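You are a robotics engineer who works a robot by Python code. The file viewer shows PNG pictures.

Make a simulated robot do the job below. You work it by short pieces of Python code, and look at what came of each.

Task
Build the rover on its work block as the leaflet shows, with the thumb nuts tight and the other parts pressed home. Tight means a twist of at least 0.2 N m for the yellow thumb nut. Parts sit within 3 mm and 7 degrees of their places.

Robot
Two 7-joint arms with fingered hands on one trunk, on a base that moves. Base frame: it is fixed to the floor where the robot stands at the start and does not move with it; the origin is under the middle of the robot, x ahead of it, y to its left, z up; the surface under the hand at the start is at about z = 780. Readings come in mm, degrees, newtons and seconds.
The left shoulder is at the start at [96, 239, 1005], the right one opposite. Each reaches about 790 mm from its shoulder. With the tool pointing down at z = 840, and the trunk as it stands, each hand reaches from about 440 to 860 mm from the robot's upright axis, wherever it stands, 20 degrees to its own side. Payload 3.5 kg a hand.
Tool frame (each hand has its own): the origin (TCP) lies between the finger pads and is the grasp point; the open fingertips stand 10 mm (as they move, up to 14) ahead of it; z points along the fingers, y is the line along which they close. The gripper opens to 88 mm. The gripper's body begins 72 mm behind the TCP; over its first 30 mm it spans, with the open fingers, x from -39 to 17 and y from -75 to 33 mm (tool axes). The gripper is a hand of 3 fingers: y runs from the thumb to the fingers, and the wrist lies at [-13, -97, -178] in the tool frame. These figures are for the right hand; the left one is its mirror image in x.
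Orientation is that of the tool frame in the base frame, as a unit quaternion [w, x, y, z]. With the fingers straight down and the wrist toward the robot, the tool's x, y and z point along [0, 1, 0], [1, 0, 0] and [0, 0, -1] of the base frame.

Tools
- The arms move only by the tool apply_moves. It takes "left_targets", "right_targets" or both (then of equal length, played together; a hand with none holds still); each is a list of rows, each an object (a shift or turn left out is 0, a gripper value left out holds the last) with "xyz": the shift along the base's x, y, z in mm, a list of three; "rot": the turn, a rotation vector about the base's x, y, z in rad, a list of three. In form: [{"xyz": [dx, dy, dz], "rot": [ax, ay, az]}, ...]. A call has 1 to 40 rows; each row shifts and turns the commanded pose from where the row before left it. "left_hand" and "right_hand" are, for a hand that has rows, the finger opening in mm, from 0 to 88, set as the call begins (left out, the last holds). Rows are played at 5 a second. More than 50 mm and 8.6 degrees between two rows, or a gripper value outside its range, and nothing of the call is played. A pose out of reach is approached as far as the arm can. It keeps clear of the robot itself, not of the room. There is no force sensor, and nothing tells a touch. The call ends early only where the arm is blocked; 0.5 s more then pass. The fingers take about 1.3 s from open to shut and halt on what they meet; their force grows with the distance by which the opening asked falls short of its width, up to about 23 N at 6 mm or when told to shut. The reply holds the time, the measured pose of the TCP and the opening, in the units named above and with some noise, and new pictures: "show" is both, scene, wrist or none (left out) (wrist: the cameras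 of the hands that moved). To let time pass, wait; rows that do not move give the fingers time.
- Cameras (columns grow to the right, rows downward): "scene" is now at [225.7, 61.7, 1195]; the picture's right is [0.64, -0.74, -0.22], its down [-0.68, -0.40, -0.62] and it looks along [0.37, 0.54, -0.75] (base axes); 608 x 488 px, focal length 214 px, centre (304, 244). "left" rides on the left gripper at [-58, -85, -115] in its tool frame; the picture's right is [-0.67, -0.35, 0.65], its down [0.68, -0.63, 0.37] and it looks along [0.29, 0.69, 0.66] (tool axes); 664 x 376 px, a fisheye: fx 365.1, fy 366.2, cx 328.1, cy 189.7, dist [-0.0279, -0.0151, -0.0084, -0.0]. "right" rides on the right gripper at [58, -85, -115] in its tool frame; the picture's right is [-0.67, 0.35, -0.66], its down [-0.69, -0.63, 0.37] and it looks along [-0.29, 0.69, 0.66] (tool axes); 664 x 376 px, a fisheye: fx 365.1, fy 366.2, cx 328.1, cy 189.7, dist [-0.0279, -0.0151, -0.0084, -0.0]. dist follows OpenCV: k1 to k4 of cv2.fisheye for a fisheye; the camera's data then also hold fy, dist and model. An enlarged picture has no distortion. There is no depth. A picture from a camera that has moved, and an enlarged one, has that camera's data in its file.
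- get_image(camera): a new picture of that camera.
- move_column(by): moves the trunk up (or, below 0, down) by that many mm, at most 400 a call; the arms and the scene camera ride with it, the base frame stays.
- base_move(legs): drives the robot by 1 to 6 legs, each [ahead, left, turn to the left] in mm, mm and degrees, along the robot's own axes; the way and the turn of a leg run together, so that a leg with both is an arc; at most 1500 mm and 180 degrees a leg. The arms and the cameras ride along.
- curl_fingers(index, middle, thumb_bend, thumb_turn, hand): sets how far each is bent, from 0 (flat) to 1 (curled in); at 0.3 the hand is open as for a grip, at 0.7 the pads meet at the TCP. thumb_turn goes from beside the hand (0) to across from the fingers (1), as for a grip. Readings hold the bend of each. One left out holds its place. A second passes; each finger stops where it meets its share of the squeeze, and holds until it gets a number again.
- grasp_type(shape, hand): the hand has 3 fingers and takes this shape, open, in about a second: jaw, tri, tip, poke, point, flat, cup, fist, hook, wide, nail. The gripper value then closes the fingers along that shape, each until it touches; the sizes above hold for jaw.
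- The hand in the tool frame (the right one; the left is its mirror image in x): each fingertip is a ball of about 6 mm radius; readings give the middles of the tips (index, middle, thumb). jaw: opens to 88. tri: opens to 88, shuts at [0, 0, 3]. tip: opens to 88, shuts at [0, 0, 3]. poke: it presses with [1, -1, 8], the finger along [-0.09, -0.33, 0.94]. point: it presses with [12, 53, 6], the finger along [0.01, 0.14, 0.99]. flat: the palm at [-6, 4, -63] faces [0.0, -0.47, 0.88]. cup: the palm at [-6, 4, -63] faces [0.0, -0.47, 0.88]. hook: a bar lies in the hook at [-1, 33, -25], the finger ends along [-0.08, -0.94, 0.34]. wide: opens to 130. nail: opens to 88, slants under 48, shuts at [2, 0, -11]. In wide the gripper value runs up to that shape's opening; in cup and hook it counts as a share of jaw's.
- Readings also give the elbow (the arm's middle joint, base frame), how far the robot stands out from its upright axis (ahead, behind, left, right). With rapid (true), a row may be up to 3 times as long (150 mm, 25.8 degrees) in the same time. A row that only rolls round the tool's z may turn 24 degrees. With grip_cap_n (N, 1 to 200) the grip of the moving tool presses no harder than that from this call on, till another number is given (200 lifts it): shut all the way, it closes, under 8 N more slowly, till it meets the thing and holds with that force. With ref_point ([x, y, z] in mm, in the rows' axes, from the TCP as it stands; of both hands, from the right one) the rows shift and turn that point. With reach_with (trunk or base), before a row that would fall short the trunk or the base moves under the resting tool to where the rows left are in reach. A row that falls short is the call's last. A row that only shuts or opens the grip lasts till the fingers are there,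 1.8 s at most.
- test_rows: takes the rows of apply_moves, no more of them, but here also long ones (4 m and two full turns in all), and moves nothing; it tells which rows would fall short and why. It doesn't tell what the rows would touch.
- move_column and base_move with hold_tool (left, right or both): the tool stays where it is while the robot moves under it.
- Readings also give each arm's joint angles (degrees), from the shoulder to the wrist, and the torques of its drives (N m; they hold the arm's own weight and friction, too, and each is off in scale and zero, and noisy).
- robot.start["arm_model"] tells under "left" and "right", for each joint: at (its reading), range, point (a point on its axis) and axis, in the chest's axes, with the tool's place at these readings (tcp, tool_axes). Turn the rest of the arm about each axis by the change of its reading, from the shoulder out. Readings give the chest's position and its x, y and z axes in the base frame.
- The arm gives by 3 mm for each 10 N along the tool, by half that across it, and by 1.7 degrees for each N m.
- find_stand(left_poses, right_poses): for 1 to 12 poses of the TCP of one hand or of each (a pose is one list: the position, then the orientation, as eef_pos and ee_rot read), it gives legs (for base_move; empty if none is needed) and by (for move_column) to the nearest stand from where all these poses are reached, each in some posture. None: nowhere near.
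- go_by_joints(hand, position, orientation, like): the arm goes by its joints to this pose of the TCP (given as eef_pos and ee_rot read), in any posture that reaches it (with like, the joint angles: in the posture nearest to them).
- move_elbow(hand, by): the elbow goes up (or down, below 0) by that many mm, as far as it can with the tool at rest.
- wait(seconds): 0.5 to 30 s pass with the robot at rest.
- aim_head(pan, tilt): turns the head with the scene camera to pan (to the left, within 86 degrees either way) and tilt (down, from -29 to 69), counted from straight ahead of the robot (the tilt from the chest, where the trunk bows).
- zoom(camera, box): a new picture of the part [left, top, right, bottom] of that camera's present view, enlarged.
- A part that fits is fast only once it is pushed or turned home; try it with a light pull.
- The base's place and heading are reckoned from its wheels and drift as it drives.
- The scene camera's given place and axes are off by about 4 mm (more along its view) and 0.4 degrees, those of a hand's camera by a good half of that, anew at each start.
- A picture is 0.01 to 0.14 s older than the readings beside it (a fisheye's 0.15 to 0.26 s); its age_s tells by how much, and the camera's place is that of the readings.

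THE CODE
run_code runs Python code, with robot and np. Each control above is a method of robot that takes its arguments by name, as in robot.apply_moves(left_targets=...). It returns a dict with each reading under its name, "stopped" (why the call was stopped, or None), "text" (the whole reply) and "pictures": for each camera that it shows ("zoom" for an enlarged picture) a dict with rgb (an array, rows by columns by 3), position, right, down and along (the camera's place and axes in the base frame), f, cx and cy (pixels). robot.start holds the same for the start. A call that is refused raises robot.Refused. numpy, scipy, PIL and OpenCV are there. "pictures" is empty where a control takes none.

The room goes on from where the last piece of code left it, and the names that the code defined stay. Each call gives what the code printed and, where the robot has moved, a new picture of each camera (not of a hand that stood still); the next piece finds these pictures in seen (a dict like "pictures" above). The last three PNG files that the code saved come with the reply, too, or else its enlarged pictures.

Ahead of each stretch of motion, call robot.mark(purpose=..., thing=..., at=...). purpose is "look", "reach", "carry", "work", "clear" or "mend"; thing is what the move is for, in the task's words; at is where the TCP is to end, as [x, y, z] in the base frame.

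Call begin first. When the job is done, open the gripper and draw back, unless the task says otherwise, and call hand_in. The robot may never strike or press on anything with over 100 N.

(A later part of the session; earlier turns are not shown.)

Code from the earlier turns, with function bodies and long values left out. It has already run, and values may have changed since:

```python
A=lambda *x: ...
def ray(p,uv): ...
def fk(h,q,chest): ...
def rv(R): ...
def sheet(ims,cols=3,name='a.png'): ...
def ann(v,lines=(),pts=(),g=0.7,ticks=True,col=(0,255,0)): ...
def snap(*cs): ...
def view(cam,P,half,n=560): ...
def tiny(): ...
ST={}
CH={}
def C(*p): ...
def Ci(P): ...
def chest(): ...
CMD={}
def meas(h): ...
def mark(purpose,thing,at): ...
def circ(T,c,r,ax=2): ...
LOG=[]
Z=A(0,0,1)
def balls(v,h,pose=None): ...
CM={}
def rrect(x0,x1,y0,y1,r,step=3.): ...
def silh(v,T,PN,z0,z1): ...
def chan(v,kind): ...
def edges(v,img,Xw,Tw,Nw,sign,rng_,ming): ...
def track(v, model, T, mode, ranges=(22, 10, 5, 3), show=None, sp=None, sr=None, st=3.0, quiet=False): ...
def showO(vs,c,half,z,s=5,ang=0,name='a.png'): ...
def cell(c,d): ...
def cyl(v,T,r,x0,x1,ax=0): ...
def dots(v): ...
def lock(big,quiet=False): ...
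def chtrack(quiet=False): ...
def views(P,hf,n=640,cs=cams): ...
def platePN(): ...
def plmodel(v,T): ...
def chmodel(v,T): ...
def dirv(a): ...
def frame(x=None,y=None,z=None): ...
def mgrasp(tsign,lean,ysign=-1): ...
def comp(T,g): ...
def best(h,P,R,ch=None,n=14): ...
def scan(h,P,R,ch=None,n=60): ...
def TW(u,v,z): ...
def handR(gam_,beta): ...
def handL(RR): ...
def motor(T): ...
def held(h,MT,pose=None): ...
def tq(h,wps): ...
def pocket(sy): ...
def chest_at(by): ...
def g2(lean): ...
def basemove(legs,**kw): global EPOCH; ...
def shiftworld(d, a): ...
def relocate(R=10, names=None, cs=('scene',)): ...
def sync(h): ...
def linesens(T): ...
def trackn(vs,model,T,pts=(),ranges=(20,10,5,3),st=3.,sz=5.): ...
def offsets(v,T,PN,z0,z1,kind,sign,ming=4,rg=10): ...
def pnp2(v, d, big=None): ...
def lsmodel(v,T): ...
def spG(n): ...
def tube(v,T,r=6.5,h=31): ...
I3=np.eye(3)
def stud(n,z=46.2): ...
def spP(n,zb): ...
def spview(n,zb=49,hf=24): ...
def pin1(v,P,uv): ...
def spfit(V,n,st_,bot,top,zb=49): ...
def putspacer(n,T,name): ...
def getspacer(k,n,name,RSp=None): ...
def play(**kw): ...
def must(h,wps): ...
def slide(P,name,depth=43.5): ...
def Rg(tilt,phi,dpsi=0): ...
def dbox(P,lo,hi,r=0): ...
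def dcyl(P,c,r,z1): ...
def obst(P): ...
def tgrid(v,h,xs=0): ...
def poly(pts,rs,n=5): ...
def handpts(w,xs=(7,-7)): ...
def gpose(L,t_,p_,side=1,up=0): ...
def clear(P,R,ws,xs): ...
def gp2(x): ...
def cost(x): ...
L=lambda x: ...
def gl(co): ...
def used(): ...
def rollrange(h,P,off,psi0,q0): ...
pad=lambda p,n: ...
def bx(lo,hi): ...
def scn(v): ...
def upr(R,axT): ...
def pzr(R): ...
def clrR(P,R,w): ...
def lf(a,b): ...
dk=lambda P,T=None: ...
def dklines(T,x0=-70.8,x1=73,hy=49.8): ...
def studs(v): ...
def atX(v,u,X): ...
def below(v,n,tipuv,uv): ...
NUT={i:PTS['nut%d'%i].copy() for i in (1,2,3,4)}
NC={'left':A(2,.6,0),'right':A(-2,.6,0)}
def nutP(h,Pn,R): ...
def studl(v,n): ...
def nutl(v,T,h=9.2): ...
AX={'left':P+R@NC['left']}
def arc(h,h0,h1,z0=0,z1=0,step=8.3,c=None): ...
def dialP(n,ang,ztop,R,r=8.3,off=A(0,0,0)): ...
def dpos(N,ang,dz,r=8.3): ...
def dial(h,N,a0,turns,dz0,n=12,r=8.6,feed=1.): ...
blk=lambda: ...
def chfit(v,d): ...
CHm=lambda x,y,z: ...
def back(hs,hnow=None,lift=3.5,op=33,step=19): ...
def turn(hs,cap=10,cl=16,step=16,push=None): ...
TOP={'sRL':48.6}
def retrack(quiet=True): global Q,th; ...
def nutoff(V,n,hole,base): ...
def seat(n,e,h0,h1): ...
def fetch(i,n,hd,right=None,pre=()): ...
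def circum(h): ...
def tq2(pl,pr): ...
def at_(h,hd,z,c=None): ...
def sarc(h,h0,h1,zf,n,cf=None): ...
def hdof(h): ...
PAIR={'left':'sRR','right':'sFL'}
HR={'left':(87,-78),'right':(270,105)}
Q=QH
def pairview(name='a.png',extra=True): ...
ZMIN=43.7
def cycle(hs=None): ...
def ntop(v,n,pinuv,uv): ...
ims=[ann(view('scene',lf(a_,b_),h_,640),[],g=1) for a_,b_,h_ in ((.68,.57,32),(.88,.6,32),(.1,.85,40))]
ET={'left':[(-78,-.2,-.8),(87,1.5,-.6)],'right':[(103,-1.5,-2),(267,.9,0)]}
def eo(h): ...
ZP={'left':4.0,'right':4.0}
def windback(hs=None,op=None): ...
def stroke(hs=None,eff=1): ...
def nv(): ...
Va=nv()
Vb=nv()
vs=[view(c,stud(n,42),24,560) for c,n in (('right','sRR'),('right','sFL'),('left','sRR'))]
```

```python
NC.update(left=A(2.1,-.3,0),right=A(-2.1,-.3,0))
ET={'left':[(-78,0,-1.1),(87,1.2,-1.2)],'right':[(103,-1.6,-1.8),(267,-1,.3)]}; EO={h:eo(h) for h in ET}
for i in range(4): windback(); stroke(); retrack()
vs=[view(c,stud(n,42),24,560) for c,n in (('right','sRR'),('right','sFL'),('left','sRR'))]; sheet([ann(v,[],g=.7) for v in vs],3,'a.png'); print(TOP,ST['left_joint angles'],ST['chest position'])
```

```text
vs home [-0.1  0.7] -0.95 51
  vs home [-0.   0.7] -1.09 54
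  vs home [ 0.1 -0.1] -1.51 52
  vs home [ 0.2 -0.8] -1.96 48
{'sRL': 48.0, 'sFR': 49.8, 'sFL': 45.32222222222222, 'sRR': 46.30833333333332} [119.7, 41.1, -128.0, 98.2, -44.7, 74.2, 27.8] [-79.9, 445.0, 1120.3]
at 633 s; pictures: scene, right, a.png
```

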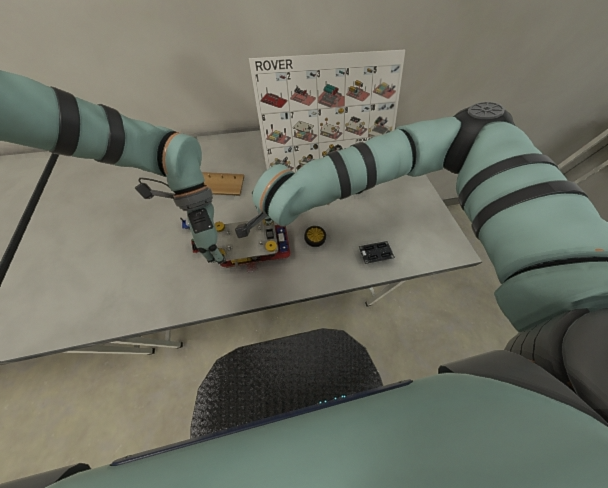

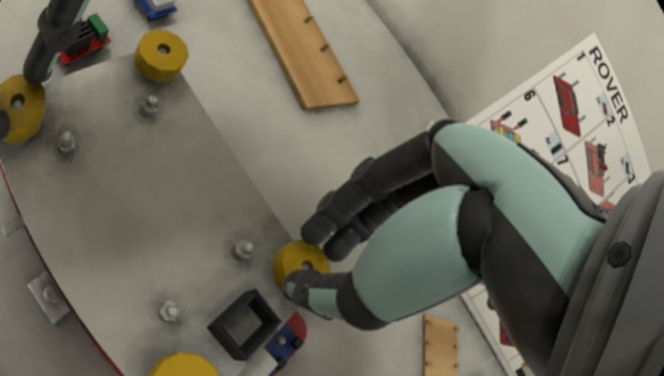

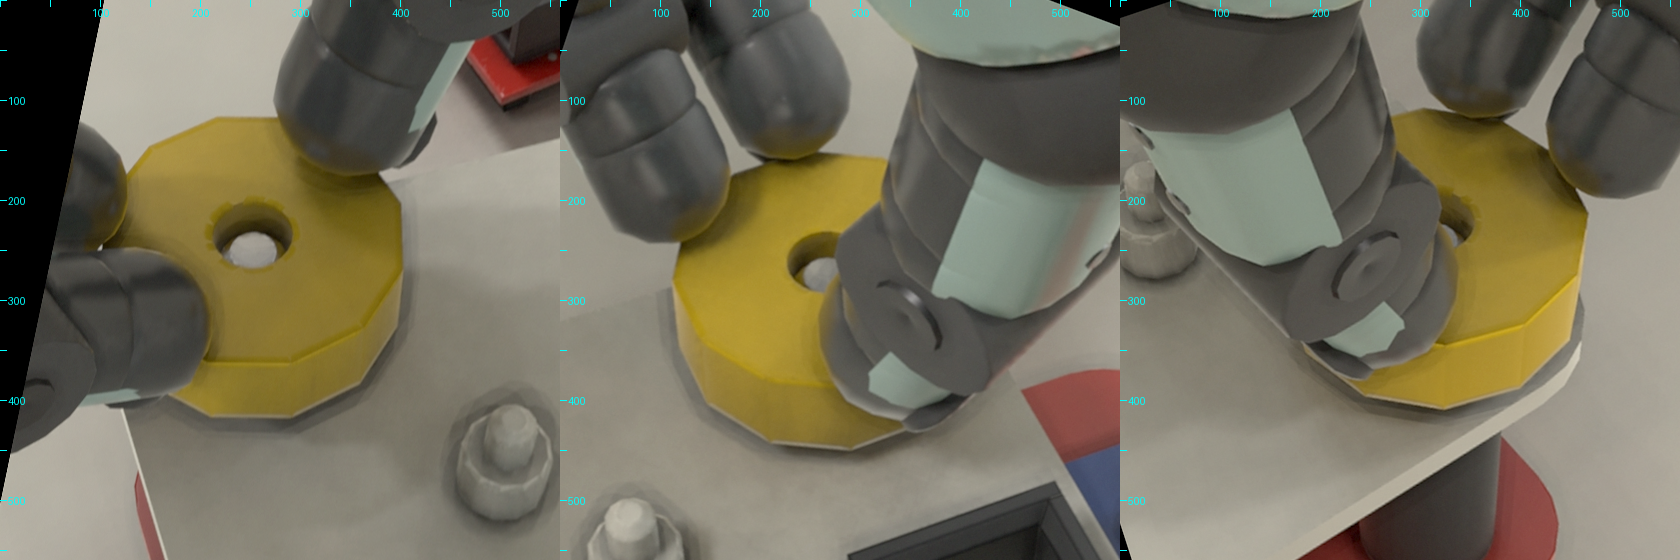

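```python
Pc=NUT[4]-12*Z+Q@A(12,5,0)
va=view('scene',Pc,48,800); vb=view('right',Pc,48,800)
sheet([ann(v,circ((I3,A(*NUT[4][:2],788)),(0,0,0),3),g=.8) for v in (va,vb)],2,'a.png')
```

```text
at 633 s; pictures: a.png
```

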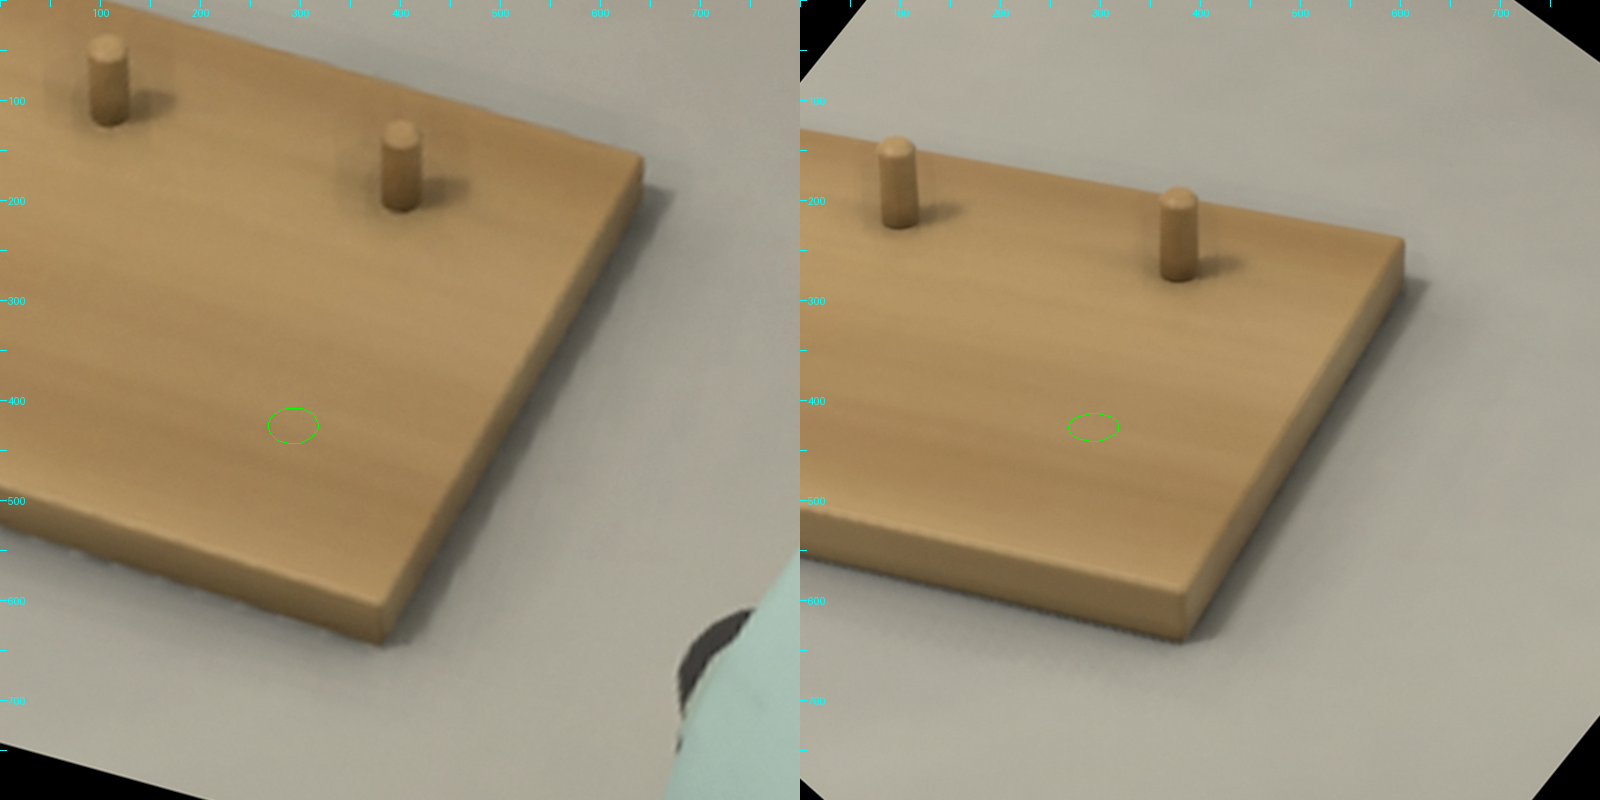

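```python
ZMIN=48.2; TOP.update(sRR=48.2,sFL=48.2,sRL=48.3,sFR=50.0)
NC.update(left=A(2.6,-.4,0),right=A(-2.6,-.4,0)); ZS=47.0
def togrip(hd,op=34,lift=None):
    kw={}
    for h,a in hd.items():
        AX[h]=stud(PAIR[h],0); P,R=CMD[h]; zt=TOP[PAIR[h]]; n=max(5,int(abs(a-hdof(h))/8)+3)
        kw[h]=[(A(*P[:2],CH['o'][2]+zt+10),R)]+sarc(h,hdof(h),a,lambda t:zt+11,n)+[at_(h,a,z_) for z_ in (zt+7,zt+2,ZS,ZS)]; kw[h[0]+'h']=op
    play(**kw,cap=200,quiet=True)
def wrench(h,t0):
    p,R,J,_=fk(h,ST[h+'_joint angles'],chest()); J=J.copy(); J[:3]/=1000; dt=A(ST[h+'_joint torques'])-t0; w=1/A(.4,.3,.3,.3,.08,.08,.04)
    M=np.vstack([J.T*w[:,None],np.diag([.05,.05,.05,8,8,.5])]); x=np.linalg.lstsq(M,np.r_[dt*w,np.zeros(6)],rcond=None)[0]
    return np.r_[Q.T@x[:3],x[5]].round(2),np.sqrt(np.linalg.inv(M.T@M)[5,5]).round(2)
mark('work','thumb nuts',stud('sRR',47)); togrip({'left':-16,'right':164})
play(left=[CMD['left']]*3,right=[CMD['right']]*3,lh=10,rh=10,cap=200); print(ST['left_fingertips'],ST['right_fingertips'])
T0={h:A(ST[h+'_joint torques']) for h in PAIR}
Va=nv(); sheet([ann(v,[],g=.7) for v in Va]+[ann(view('scene',C(10,0,25),105,560),dklines((Q,C(0,0,34.5))),g=.8)],3,'a.png')
```

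```text
left t 637.5 at [228.8 673.3 865.3] err [-0.49  1.24  7.28] rot [ 0.11  0.   -0.05] w 16.2 q [ 122   56 -134  116  -18   28   75] elb [  82.  889. 1260.] trunk -200.0
right t 637.5 at [336.3 583.9 865. ] err [ 1.   -2.34  6.98] rot [-0.11 -0.   -0.16] w 17.0 q [ 86  50 -82 108  93 -47  16] elb [ 354.  207. 1110.] trunk -200.0
[[-4.5, 11.0, 1.1], [8.8, 14.6, 2.6], [0.0, -12.3, 1.7]] [[4.9, 10.6, 1.5], [-8.8, 13.9, 1.8], [0.1, -11.1, 1.2]]
at 638 s; pictures: scene, right, left, a.png
```

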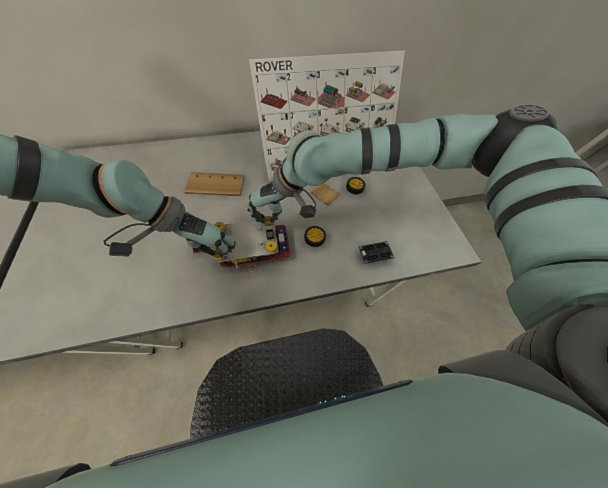

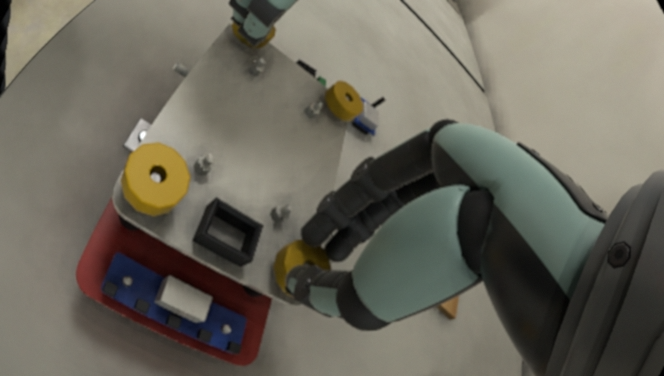

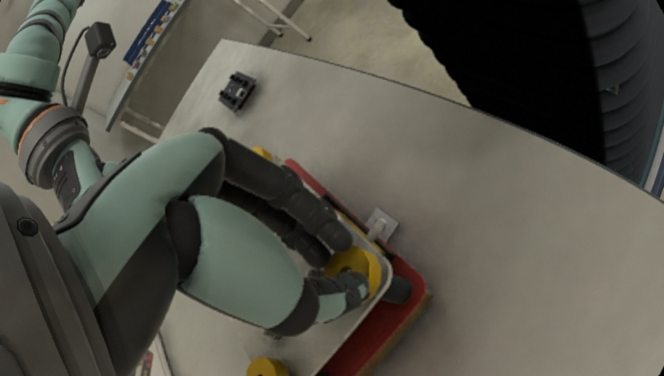

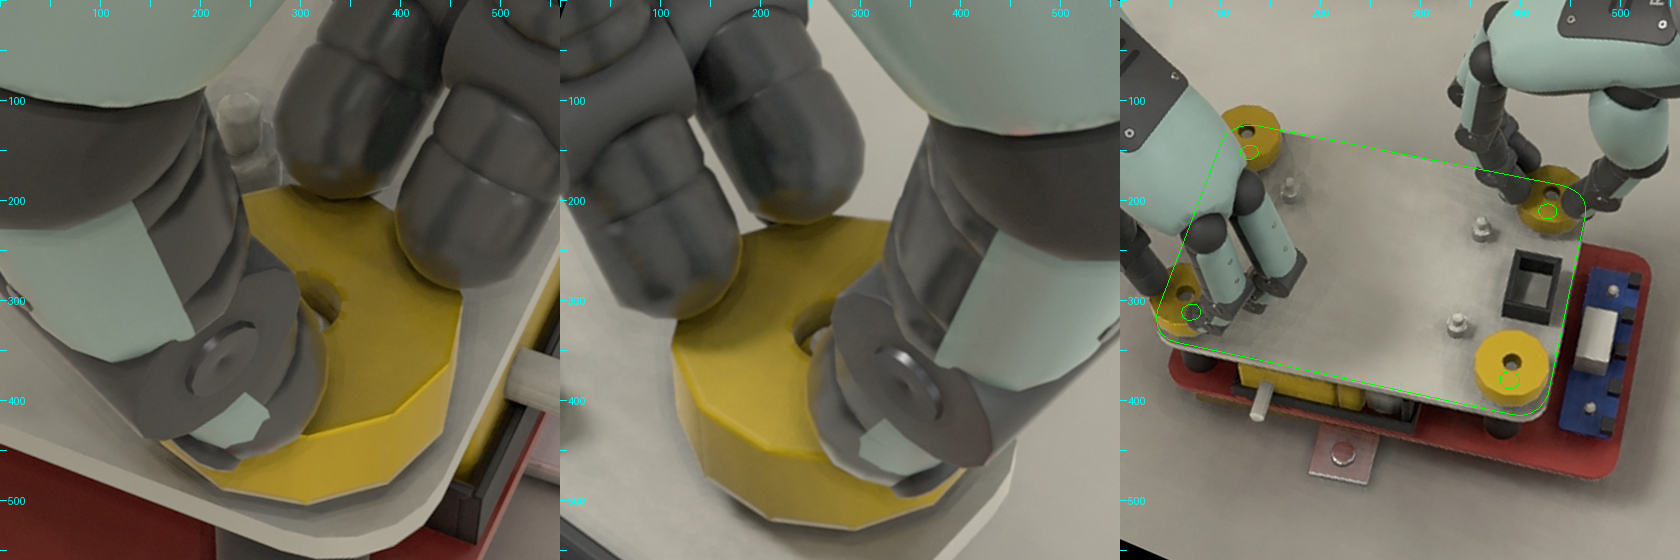

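```python
for r in LOG[-4:]: print(r['t'],[(Ci(A(r[h+'_eef_pos'])).round(1),r[h+'_gripper_width'],r[h+'_fingertips']) for h in PAIR],r['stopped'])
print(LOG[-2]['text'][-500:]); tiny()
```

```text
627.8 [(array([-57. , -38.8,  57.6]), 14.8, [[-6.0, 11.8, 3.2], [8.8, 13.4, 3.6], [-0.3, -12.9, 2.6]]), (array([59.9, 37.5, 54.9]), 14.4, [[5.5, 12.1, 2.9], [-8.9, 11.2, 3.3], [0.5, -12.4, 1.7]])] None
632.7 [(array([-62.6, -39.5,  56.3]), 14.2, [[-6.0, 11.8, 3.2], [8.8, 13.4, 3.6], [-0.3, -12.9, 2.6]]), (array([55.5, 34.9, 54.3]), 15.0, [[5.5, 12.1, 2.9], [-10.3, 14.2, 3.1], [0.5, -12.4, 1.7]])] None
636.0 [(array([-60.7, -39.8,  52.7]), 34.3, [[-4.9, 22.9, 3.3], [8.6, 22.6, 2.8], [0.3, -22.9, 1.9]]), (array([58.8, 32.3, 52.5]), 34.8, [[5.0, 23.2, 4.1], [-9.3, 22.9, 2.7], [-0.2, -24.0, 1.8]])] None
637.5 [(array([-59.8, -40.5,  54.3]), 16.2, [[-4.5, 11.0, 1.1], [8.8, 14.6, 2.6], [0.0, -12.3, 1.7]]), (array([58.9, 33.4, 54. ]), 17.0, [[4.9, 10.6, 1.5], [-8.8, 13.9, 1.8], [0.1, -11.1, 1.2]])] None
12.45, 4.22, 7.16, 1.15, 0.06, 0.32, -0.06]
right_elbow: [354.1, 206.6, 1109.8]
left joints allow a turn about the tool's z of: [250.0, -120.0]
right joints allow a turn about the tool's z of: [100.0, -110.0]
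trunk travel left (down, up): [-200.0, 255.0]
robot x, y, heading: [-103.6, 436.3, 19.7]
stands out: [499.0, 230.0, 436.0, 434.0]
chest position: [-79.5, 444.4, 1120.8]
chest axes: [[0.9265, 0.3334, -0.1744], [-0.3387, 0.9409, -0.0001], [0.164, 0.0592, 0.9847]]
head pan, tilt: [-12.0, 52.1]
at 638 s; pictures: a.png
```

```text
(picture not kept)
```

```python
play(left=[CMD['left']]*4,right=[CMD['right']]*4,lh=34,rh=34); print([(Ci(A(ST[h+'_eef_pos'])).round(1),Ci(CMD[h][0]).round(1)) for h in PAIR])
Va=nv(); sheet([ann(v,[(l,(255,0,255)) for l in balls(v,h)],g=.7) for v,h in zip(Va,PAIR)]+[ann(v,[(l,(255,0,255)) for l in balls(v,'right')],g=.8) for v in [view('scene',stud('sFL',48),36,560)]],3,'a.png')
```

```text
left t 639.1 at [228.5 673.1 863.3] err [-0.79  1.04  5.28] rot [ 0.11  0.   -0.05] w 35.4 q [ 122   56 -134  116  -18   28   75] elb [  81.  890. 1261.] trunk -200.0
right t 639.1 at [335.2 582.7 863.5] err [-0.1  -3.54  5.48] rot [-0.11 -0.   -0.16] w 34.5 q [ 86  50 -82 108  93 -47  16] elb [ 354.  207. 1110.] trunk -200.0
[(array([-59.7, -40.9,  52.3]), array([-58.5, -40.4,  47. ])), (array([59.7, 32. , 52.5]), array([56.3, 33.2, 47. ]))]
at 639 s; pictures: scene, right, left, a.png
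```

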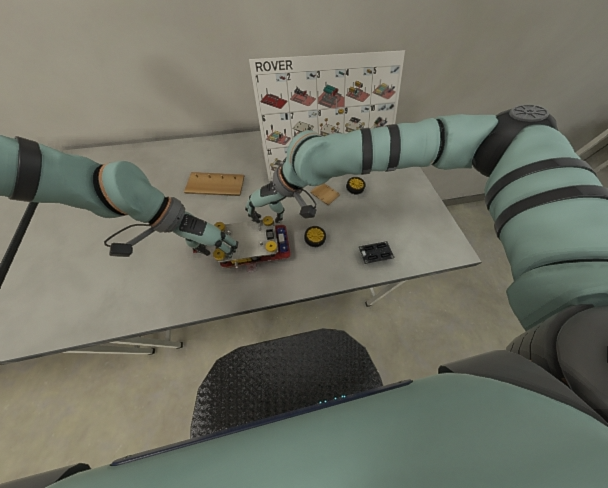

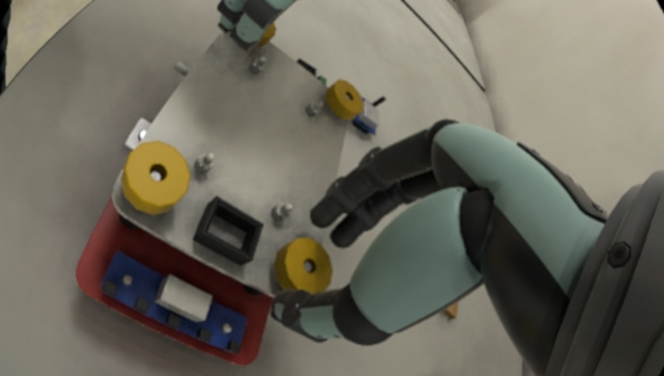

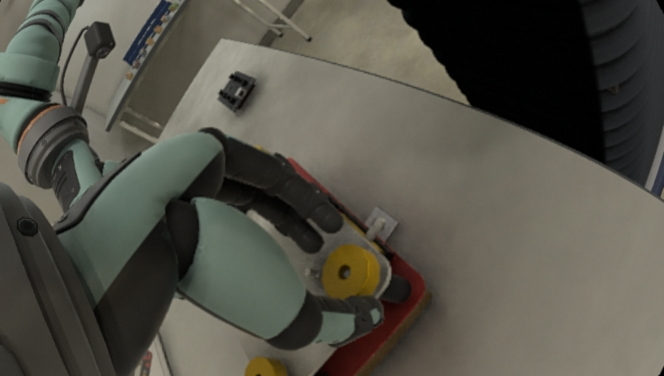

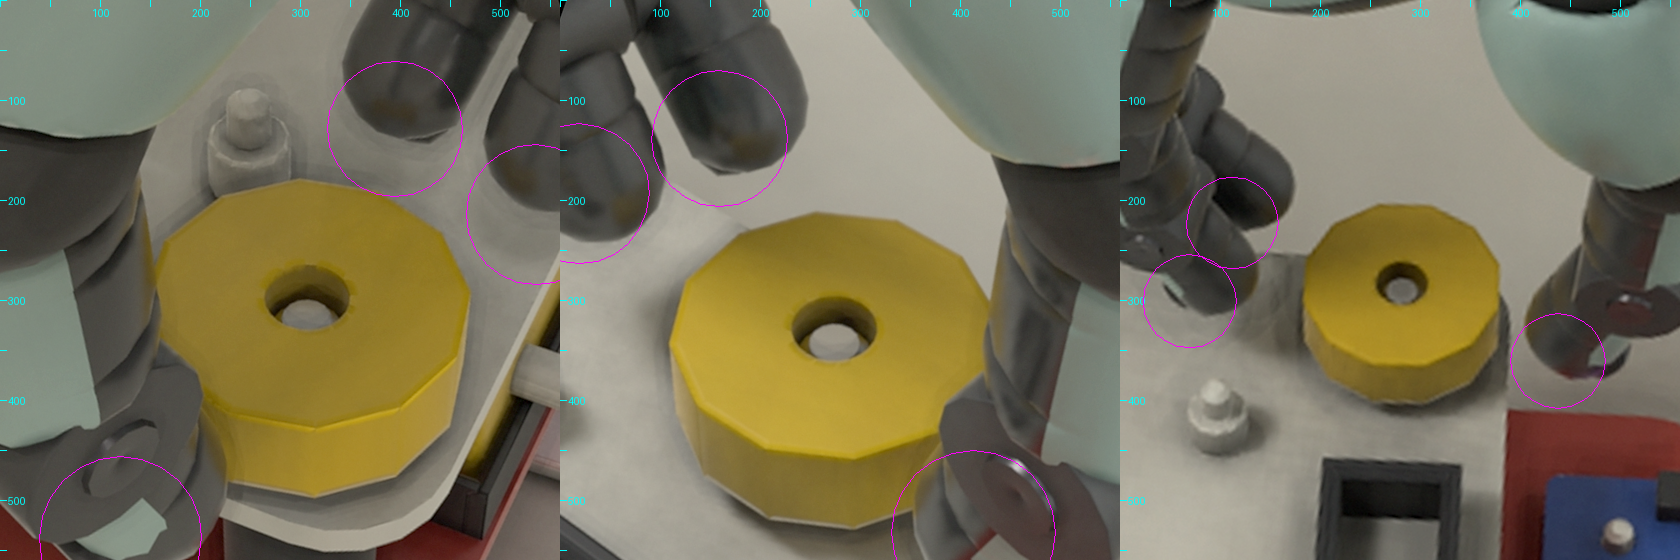

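```python
sync('left'); sync('right'); retrack()
EO={'left':lambda hd:A(1.2,.5-1.2*np.sin(np.radians(hd)),0),'right':lambda hd:A(0,-.6,0)}
for h in PAIR: AX[h]=stud(PAIR[h],0)
play(left=[at_('left',-16,z_) for z_ in (51,48.5,ZS,ZS)],right=[at_('right',164,z_) for z_ in (51,48.5,ZS,ZS)])
play(left=[CMD['left']]*3,right=[CMD['right']]*3,lh=10,rh=10,cap=200); print(ST['left_fingertips'],ST['right_fingertips'])
T0={h:A(ST[h+'_joint torques']) for h in PAIR}
Va=nv(); sheet([ann(v,[],g=.7) for v in Va]+[ann(view('scene',C(10,0,25),105,560),dklines((Q,C(0,0,34.5))),g=.8)],3,'a.png')
```

```text
sync left [-1.63  1.41  6.21] read [ 0.84 -0.36 -0.93]
sync right [-0.49 -1.54  5.41] read [ 0.39 -2.    0.07]
  vs home [ 0.3 -1. ] -2.14 60
left t 640.2 at [231.7 672.3 857.7] err [ 0.37  0.25 -0.32] rot [ 0.11  0.   -0.05] w 35.4 q [ 120   55 -134  115  -18   27   75] elb [  87.  888. 1252.] trunk -200.0
right t 640.2 at [336.9 583.6 858.8] err [ 1.07 -1.18  0.78] rot [-0.11 -0.   -0.16] w 34.5 q [ 85  49 -82 107  93 -47  16] elb [ 353.  210. 1104.] trunk -200.0
left t 642.0 at [231.7 672.2 857.4] err [ 0.37  0.15 -0.62] rot [-0.    0.11 -0.16] w 18.7 q [ 120   55 -134  115  -18   27   75] elb [  85.  887. 1251.] trunk -200.0
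right t 642.0 at [336.9 583.5 858.4] err [ 1.07 -1.28  0.38] rot [-0.11 -0.   -0.16] w 19.7 q [ 85  49 -82 107  92 -47  16] elb [ 353.  210. 1104.] trunk -200.0
[[-3.6, 15.4, 2.8], [9.5, 13.7, 2.0], [-0.2, -14.4, 2.5]] [[5.9, 13.1, 2.4], [-9.1, 15.4, 2.7], [0.2, -14.8, 2.0]]
at 642 s; pictures: scene, right, left, a.png
```

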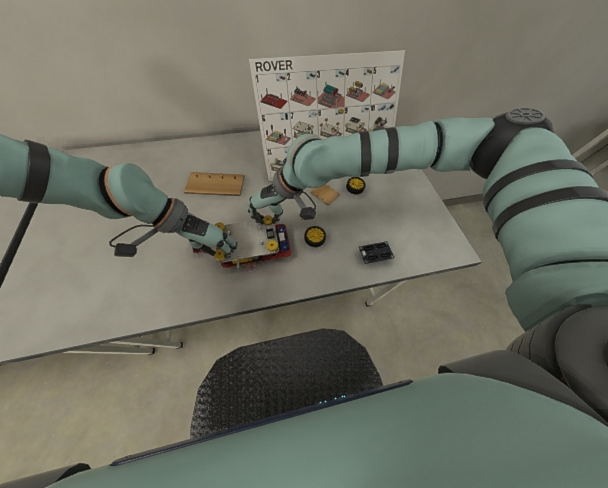

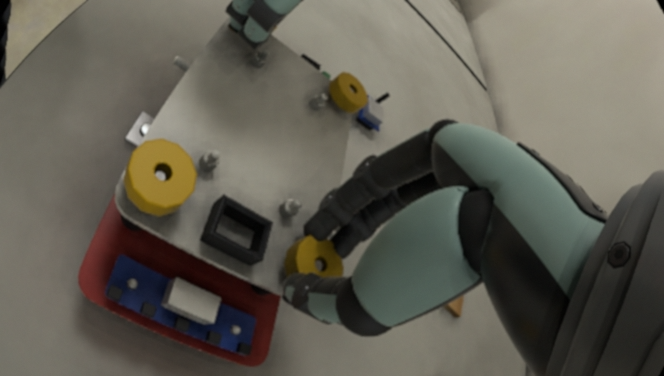

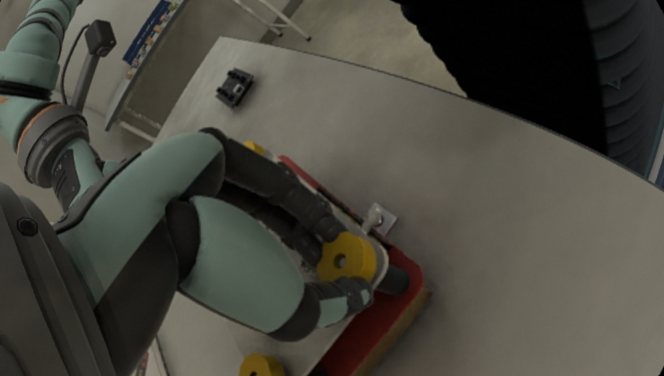

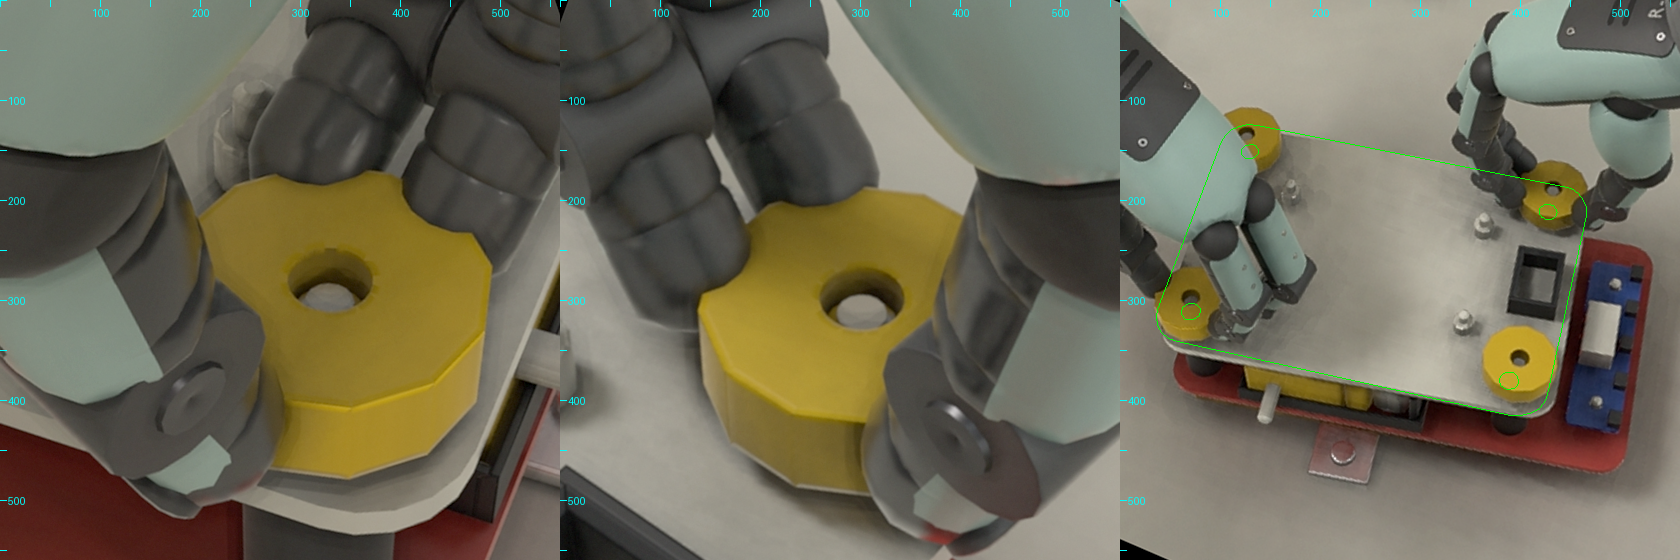

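```python
def tw(hd,n=7):
    play(**{h:sarc(h,hdof(h),b,lambda t:ZS,n)+[at_(h,b,ZS)] for h,b in hd.items()},quiet=True)
    for h in hd: print(h,wrench(h,T0[h]),ST[h+'_fingertips'],np.degrees(rv(meas(h)[1]@CMD[h][1].T)).round(2))
tw({'left':-38,'right':142})
Vb=nv(); sheet([ann(v,[],g=.7) for v in Vb]+[ann(view('scene',C(10,0,25),105,560),dklines((Q,C(0,0,34.5))),g=.8)],3,'a.png')
```

```text
left (array([ 1.53, -0.73, -1.27, -0.02]), np.float64(0.08)) [[-3.6, 15.4, 2.8], [9.5, 13.7, 2.0], [-0.2, -14.4, 2.5]] [0.02 0.11 0.35]
right (array([-1.49,  2.75, -1.09, -0.09]), np.float64(0.08)) [[5.5, 14.0, 3.0], [-10.2, 15.0, 2.8], [0.3, -14.9, 1.2]] [ 0.13  0.1  -0.01]
at 644 s; pictures: scene, right, left, a.png
```

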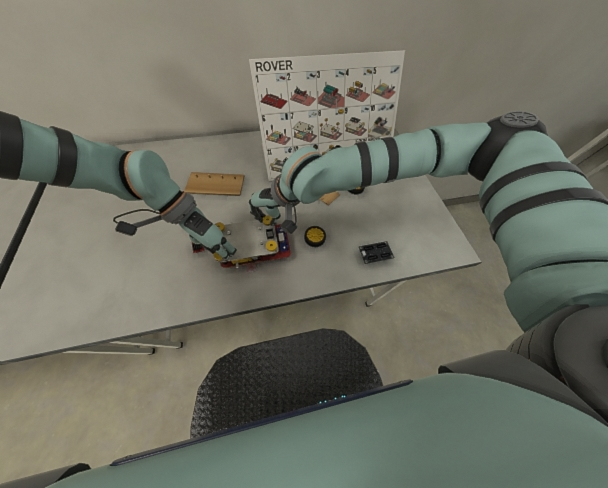

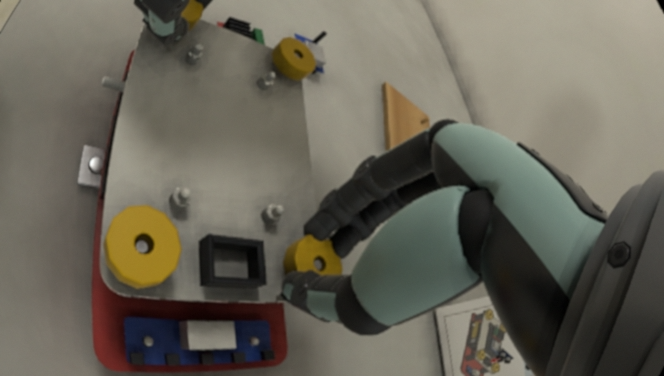

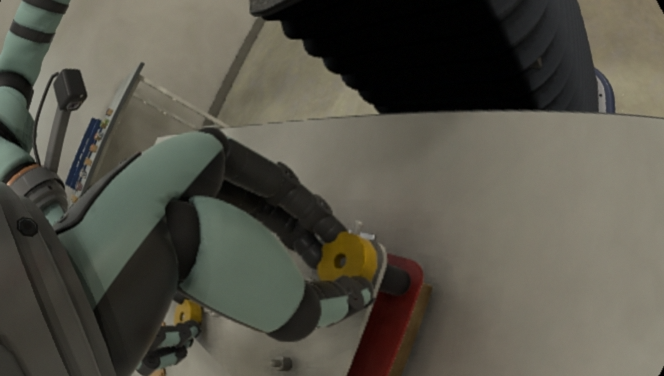

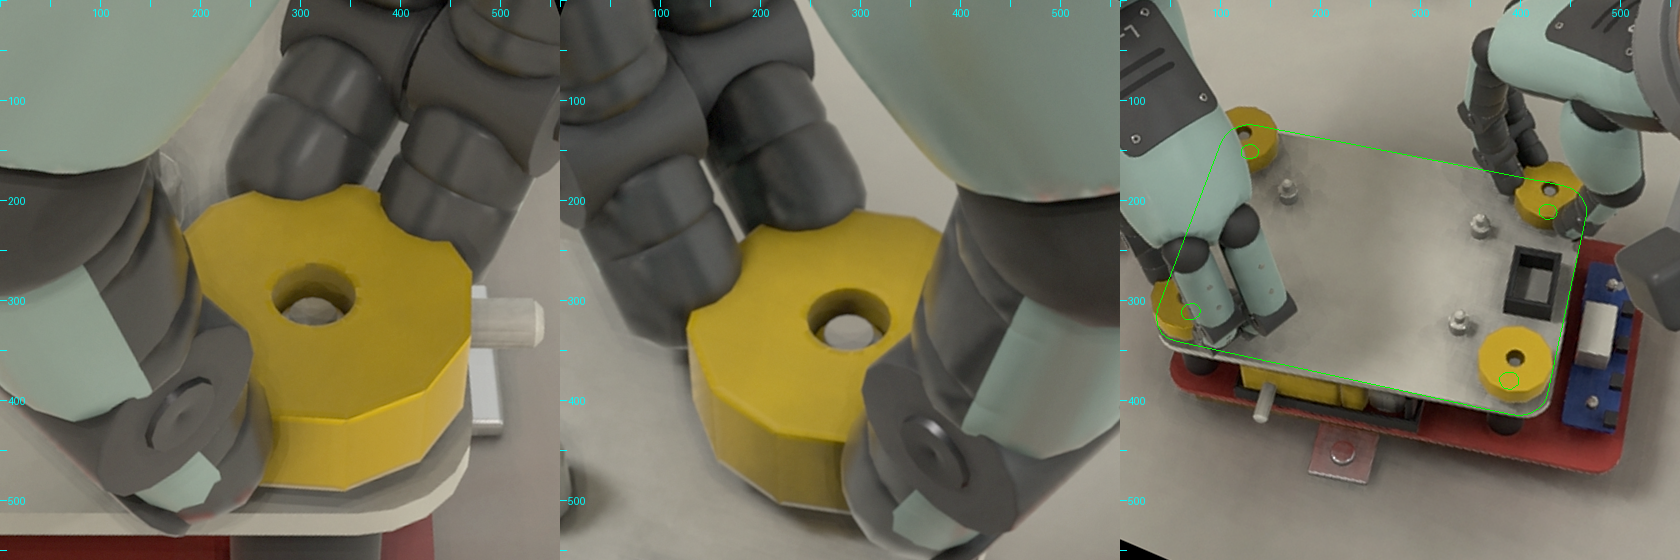

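```python
tw({'left':-82,'right':102},8)
Vb=nv(); sheet([ann(v,[],g=.7) for v in Vb]+[ann(view('scene',C(10,0,25),105,560),dklines((Q,C(0,0,34.5))),g=.8)],3,'a.png')
```

```text
left (array([-3.55, -0.97,  4.79,  0.06]), np.float64(0.07)) [[-4.3, 14.7, 2.6], [10.3, 13.4, 1.8], [1.6, -15.2, 2.1]] [0.31 0.08 0.37]
right (array([ 1.52,  5.22, -1.39,  0.06]), np.float64(0.08)) [[7.2, 12.7, 3.1], [-8.8, 14.6, 2.9], [0.4, -15.3, 2.3]] [ 0.26 -0.01 -0.03]
at 646 s; pictures: scene, right, left, a.png
```

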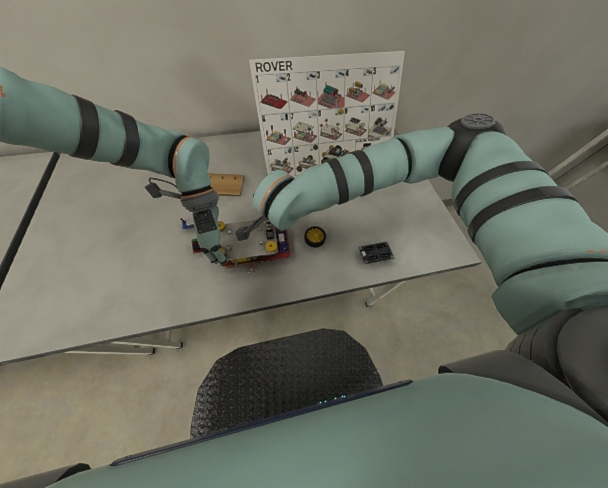

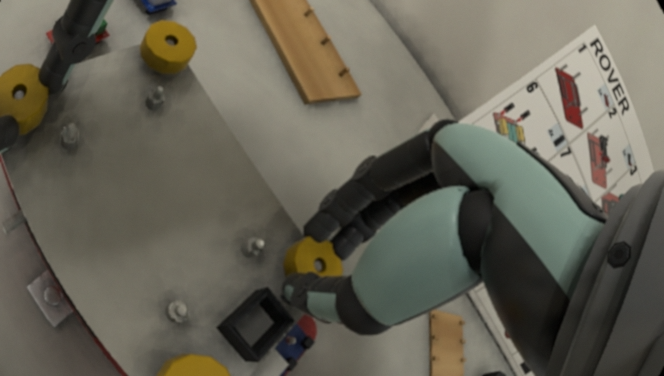

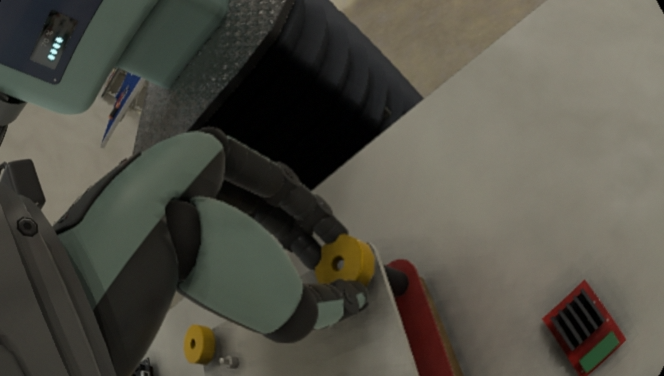

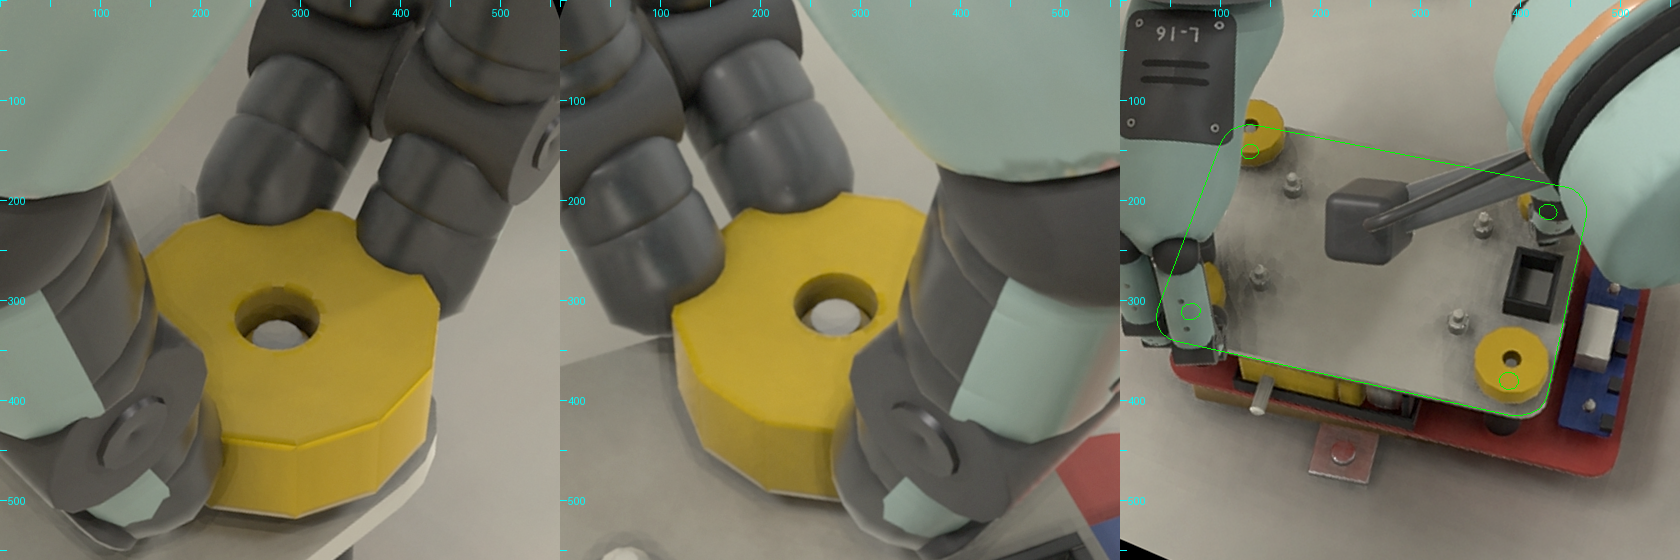

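```python
import inspect
print(PAIR,AX,NC,EO,ZS,HR,ZP,TOP)
tiny()
```

```text
{'left': 'sRR', 'right': 'sFL'} {'left': array([232.7 , 673.48, 811.02]), 'right': array([339.02, 584.79, 811.02])} {'left': array([ 2.6, -0.4,  0. ]), 'right': array([-2.6, -0.4,  0. ])} {'left': <function <lambda> at 0x7f5e4bcbeac0>, 'right': <function <lambda> at 0x7f5e4bcbe700>} 47.0 {'left': (87, -78), 'right': (267, 103)} {'left': 4.0, 'right': 4.0} {'sRL': 48.3, 'sFR': 50.0, 'sFL': 48.2, 'sRR': 48.2}
at 646 s; pictures: a.png
```

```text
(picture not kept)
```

```python
print(EO['left'](0),EO['right'](180))
pairview()
```

```text
[1.2 0.5 0. ] [ 0.  -0.6  0. ]
at 646 s; pictures: a.png
```

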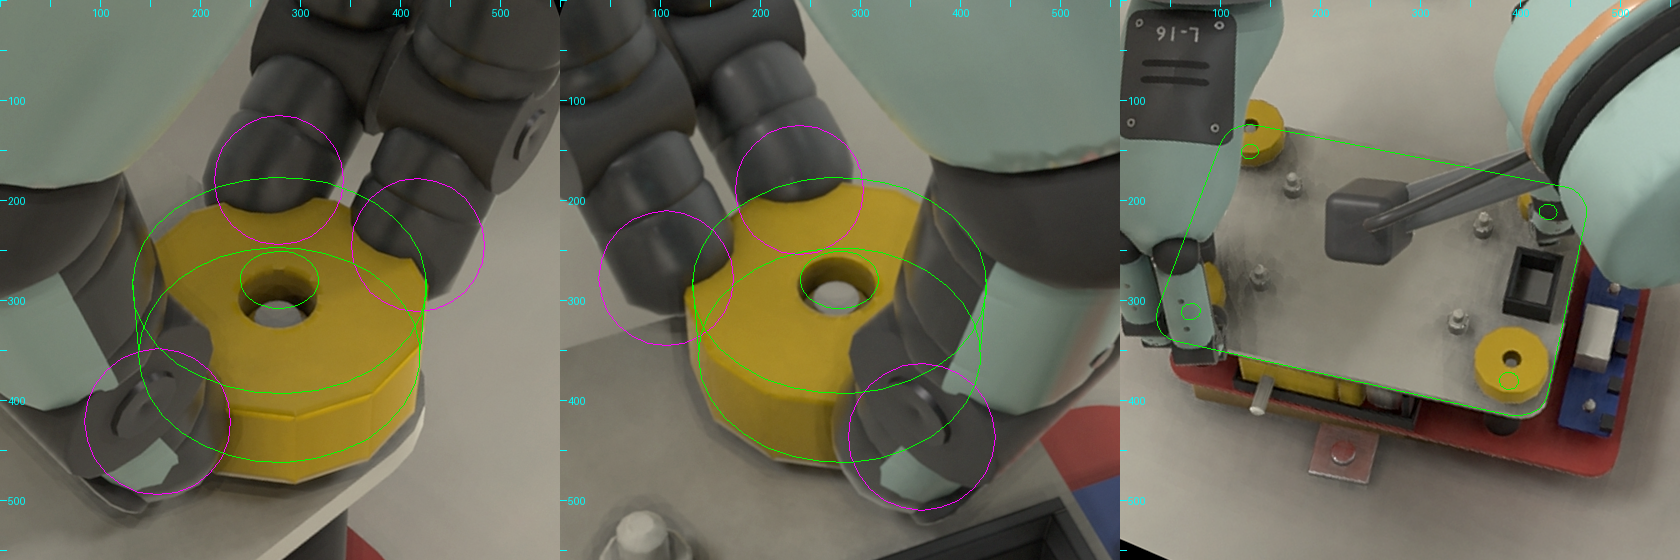

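```python
print(ST['left_fingertips'],ST['right_fingertips'],ST['left_gripper'] if 'left_gripper' in ST else [k for k in ST])
tiny()
```

```text
[[-4.3, 14.7, 2.6], [10.3, 13.4, 1.8], [1.6, -15.2, 2.1]] [[7.2, 12.7, 3.1], [-8.8, 14.6, 2.9], [0.4, -15.3, 2.3]] ['stopped', 't', 'left_eef_pos', 'left_ee_rot', 'left_gripper_width', 'left_shape', 'left_bend', 'left_fingertips', 'left_joint angles', 'left_joint torques', 'left_elbow', 'right_eef_pos', 'right_ee_rot', 'right_gripper_width', 'right_shape', 'right_bend', 'right_fingertips', 'right_joint angles', 'right_joint torques', 'right_elbow', 'trunk travel left (down, up)', 'robot x, y, heading', 'stands out', 'chest position', 'chest axes', 'head pan, tilt', 'arm_model', "right joints allow a turn about the tool's z of", "left joints allow a turn about the tool's z of", 'left hand out of reach, approached as far as the arm can']
at 646 s; pictures: a.png
```

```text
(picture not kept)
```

```python
mark('work','thumb nuts',CMD['left'][0])
up=lambda h,dz:(CMD[h][0]+A(0,0,dz),CMD[h][1])
play(left=[up('left',0),up('left',3)],right=[up('right',0),up('right',3)],lh=26,rh=25,quiet=True)
snap(); retrack()
togrip({'left':-14,'right':164},op=32)
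V=pairview()
```

```text
vs home [0.4 0.7] -2.94 61
at 651 s; pictures: scene, right, left, a.png
```

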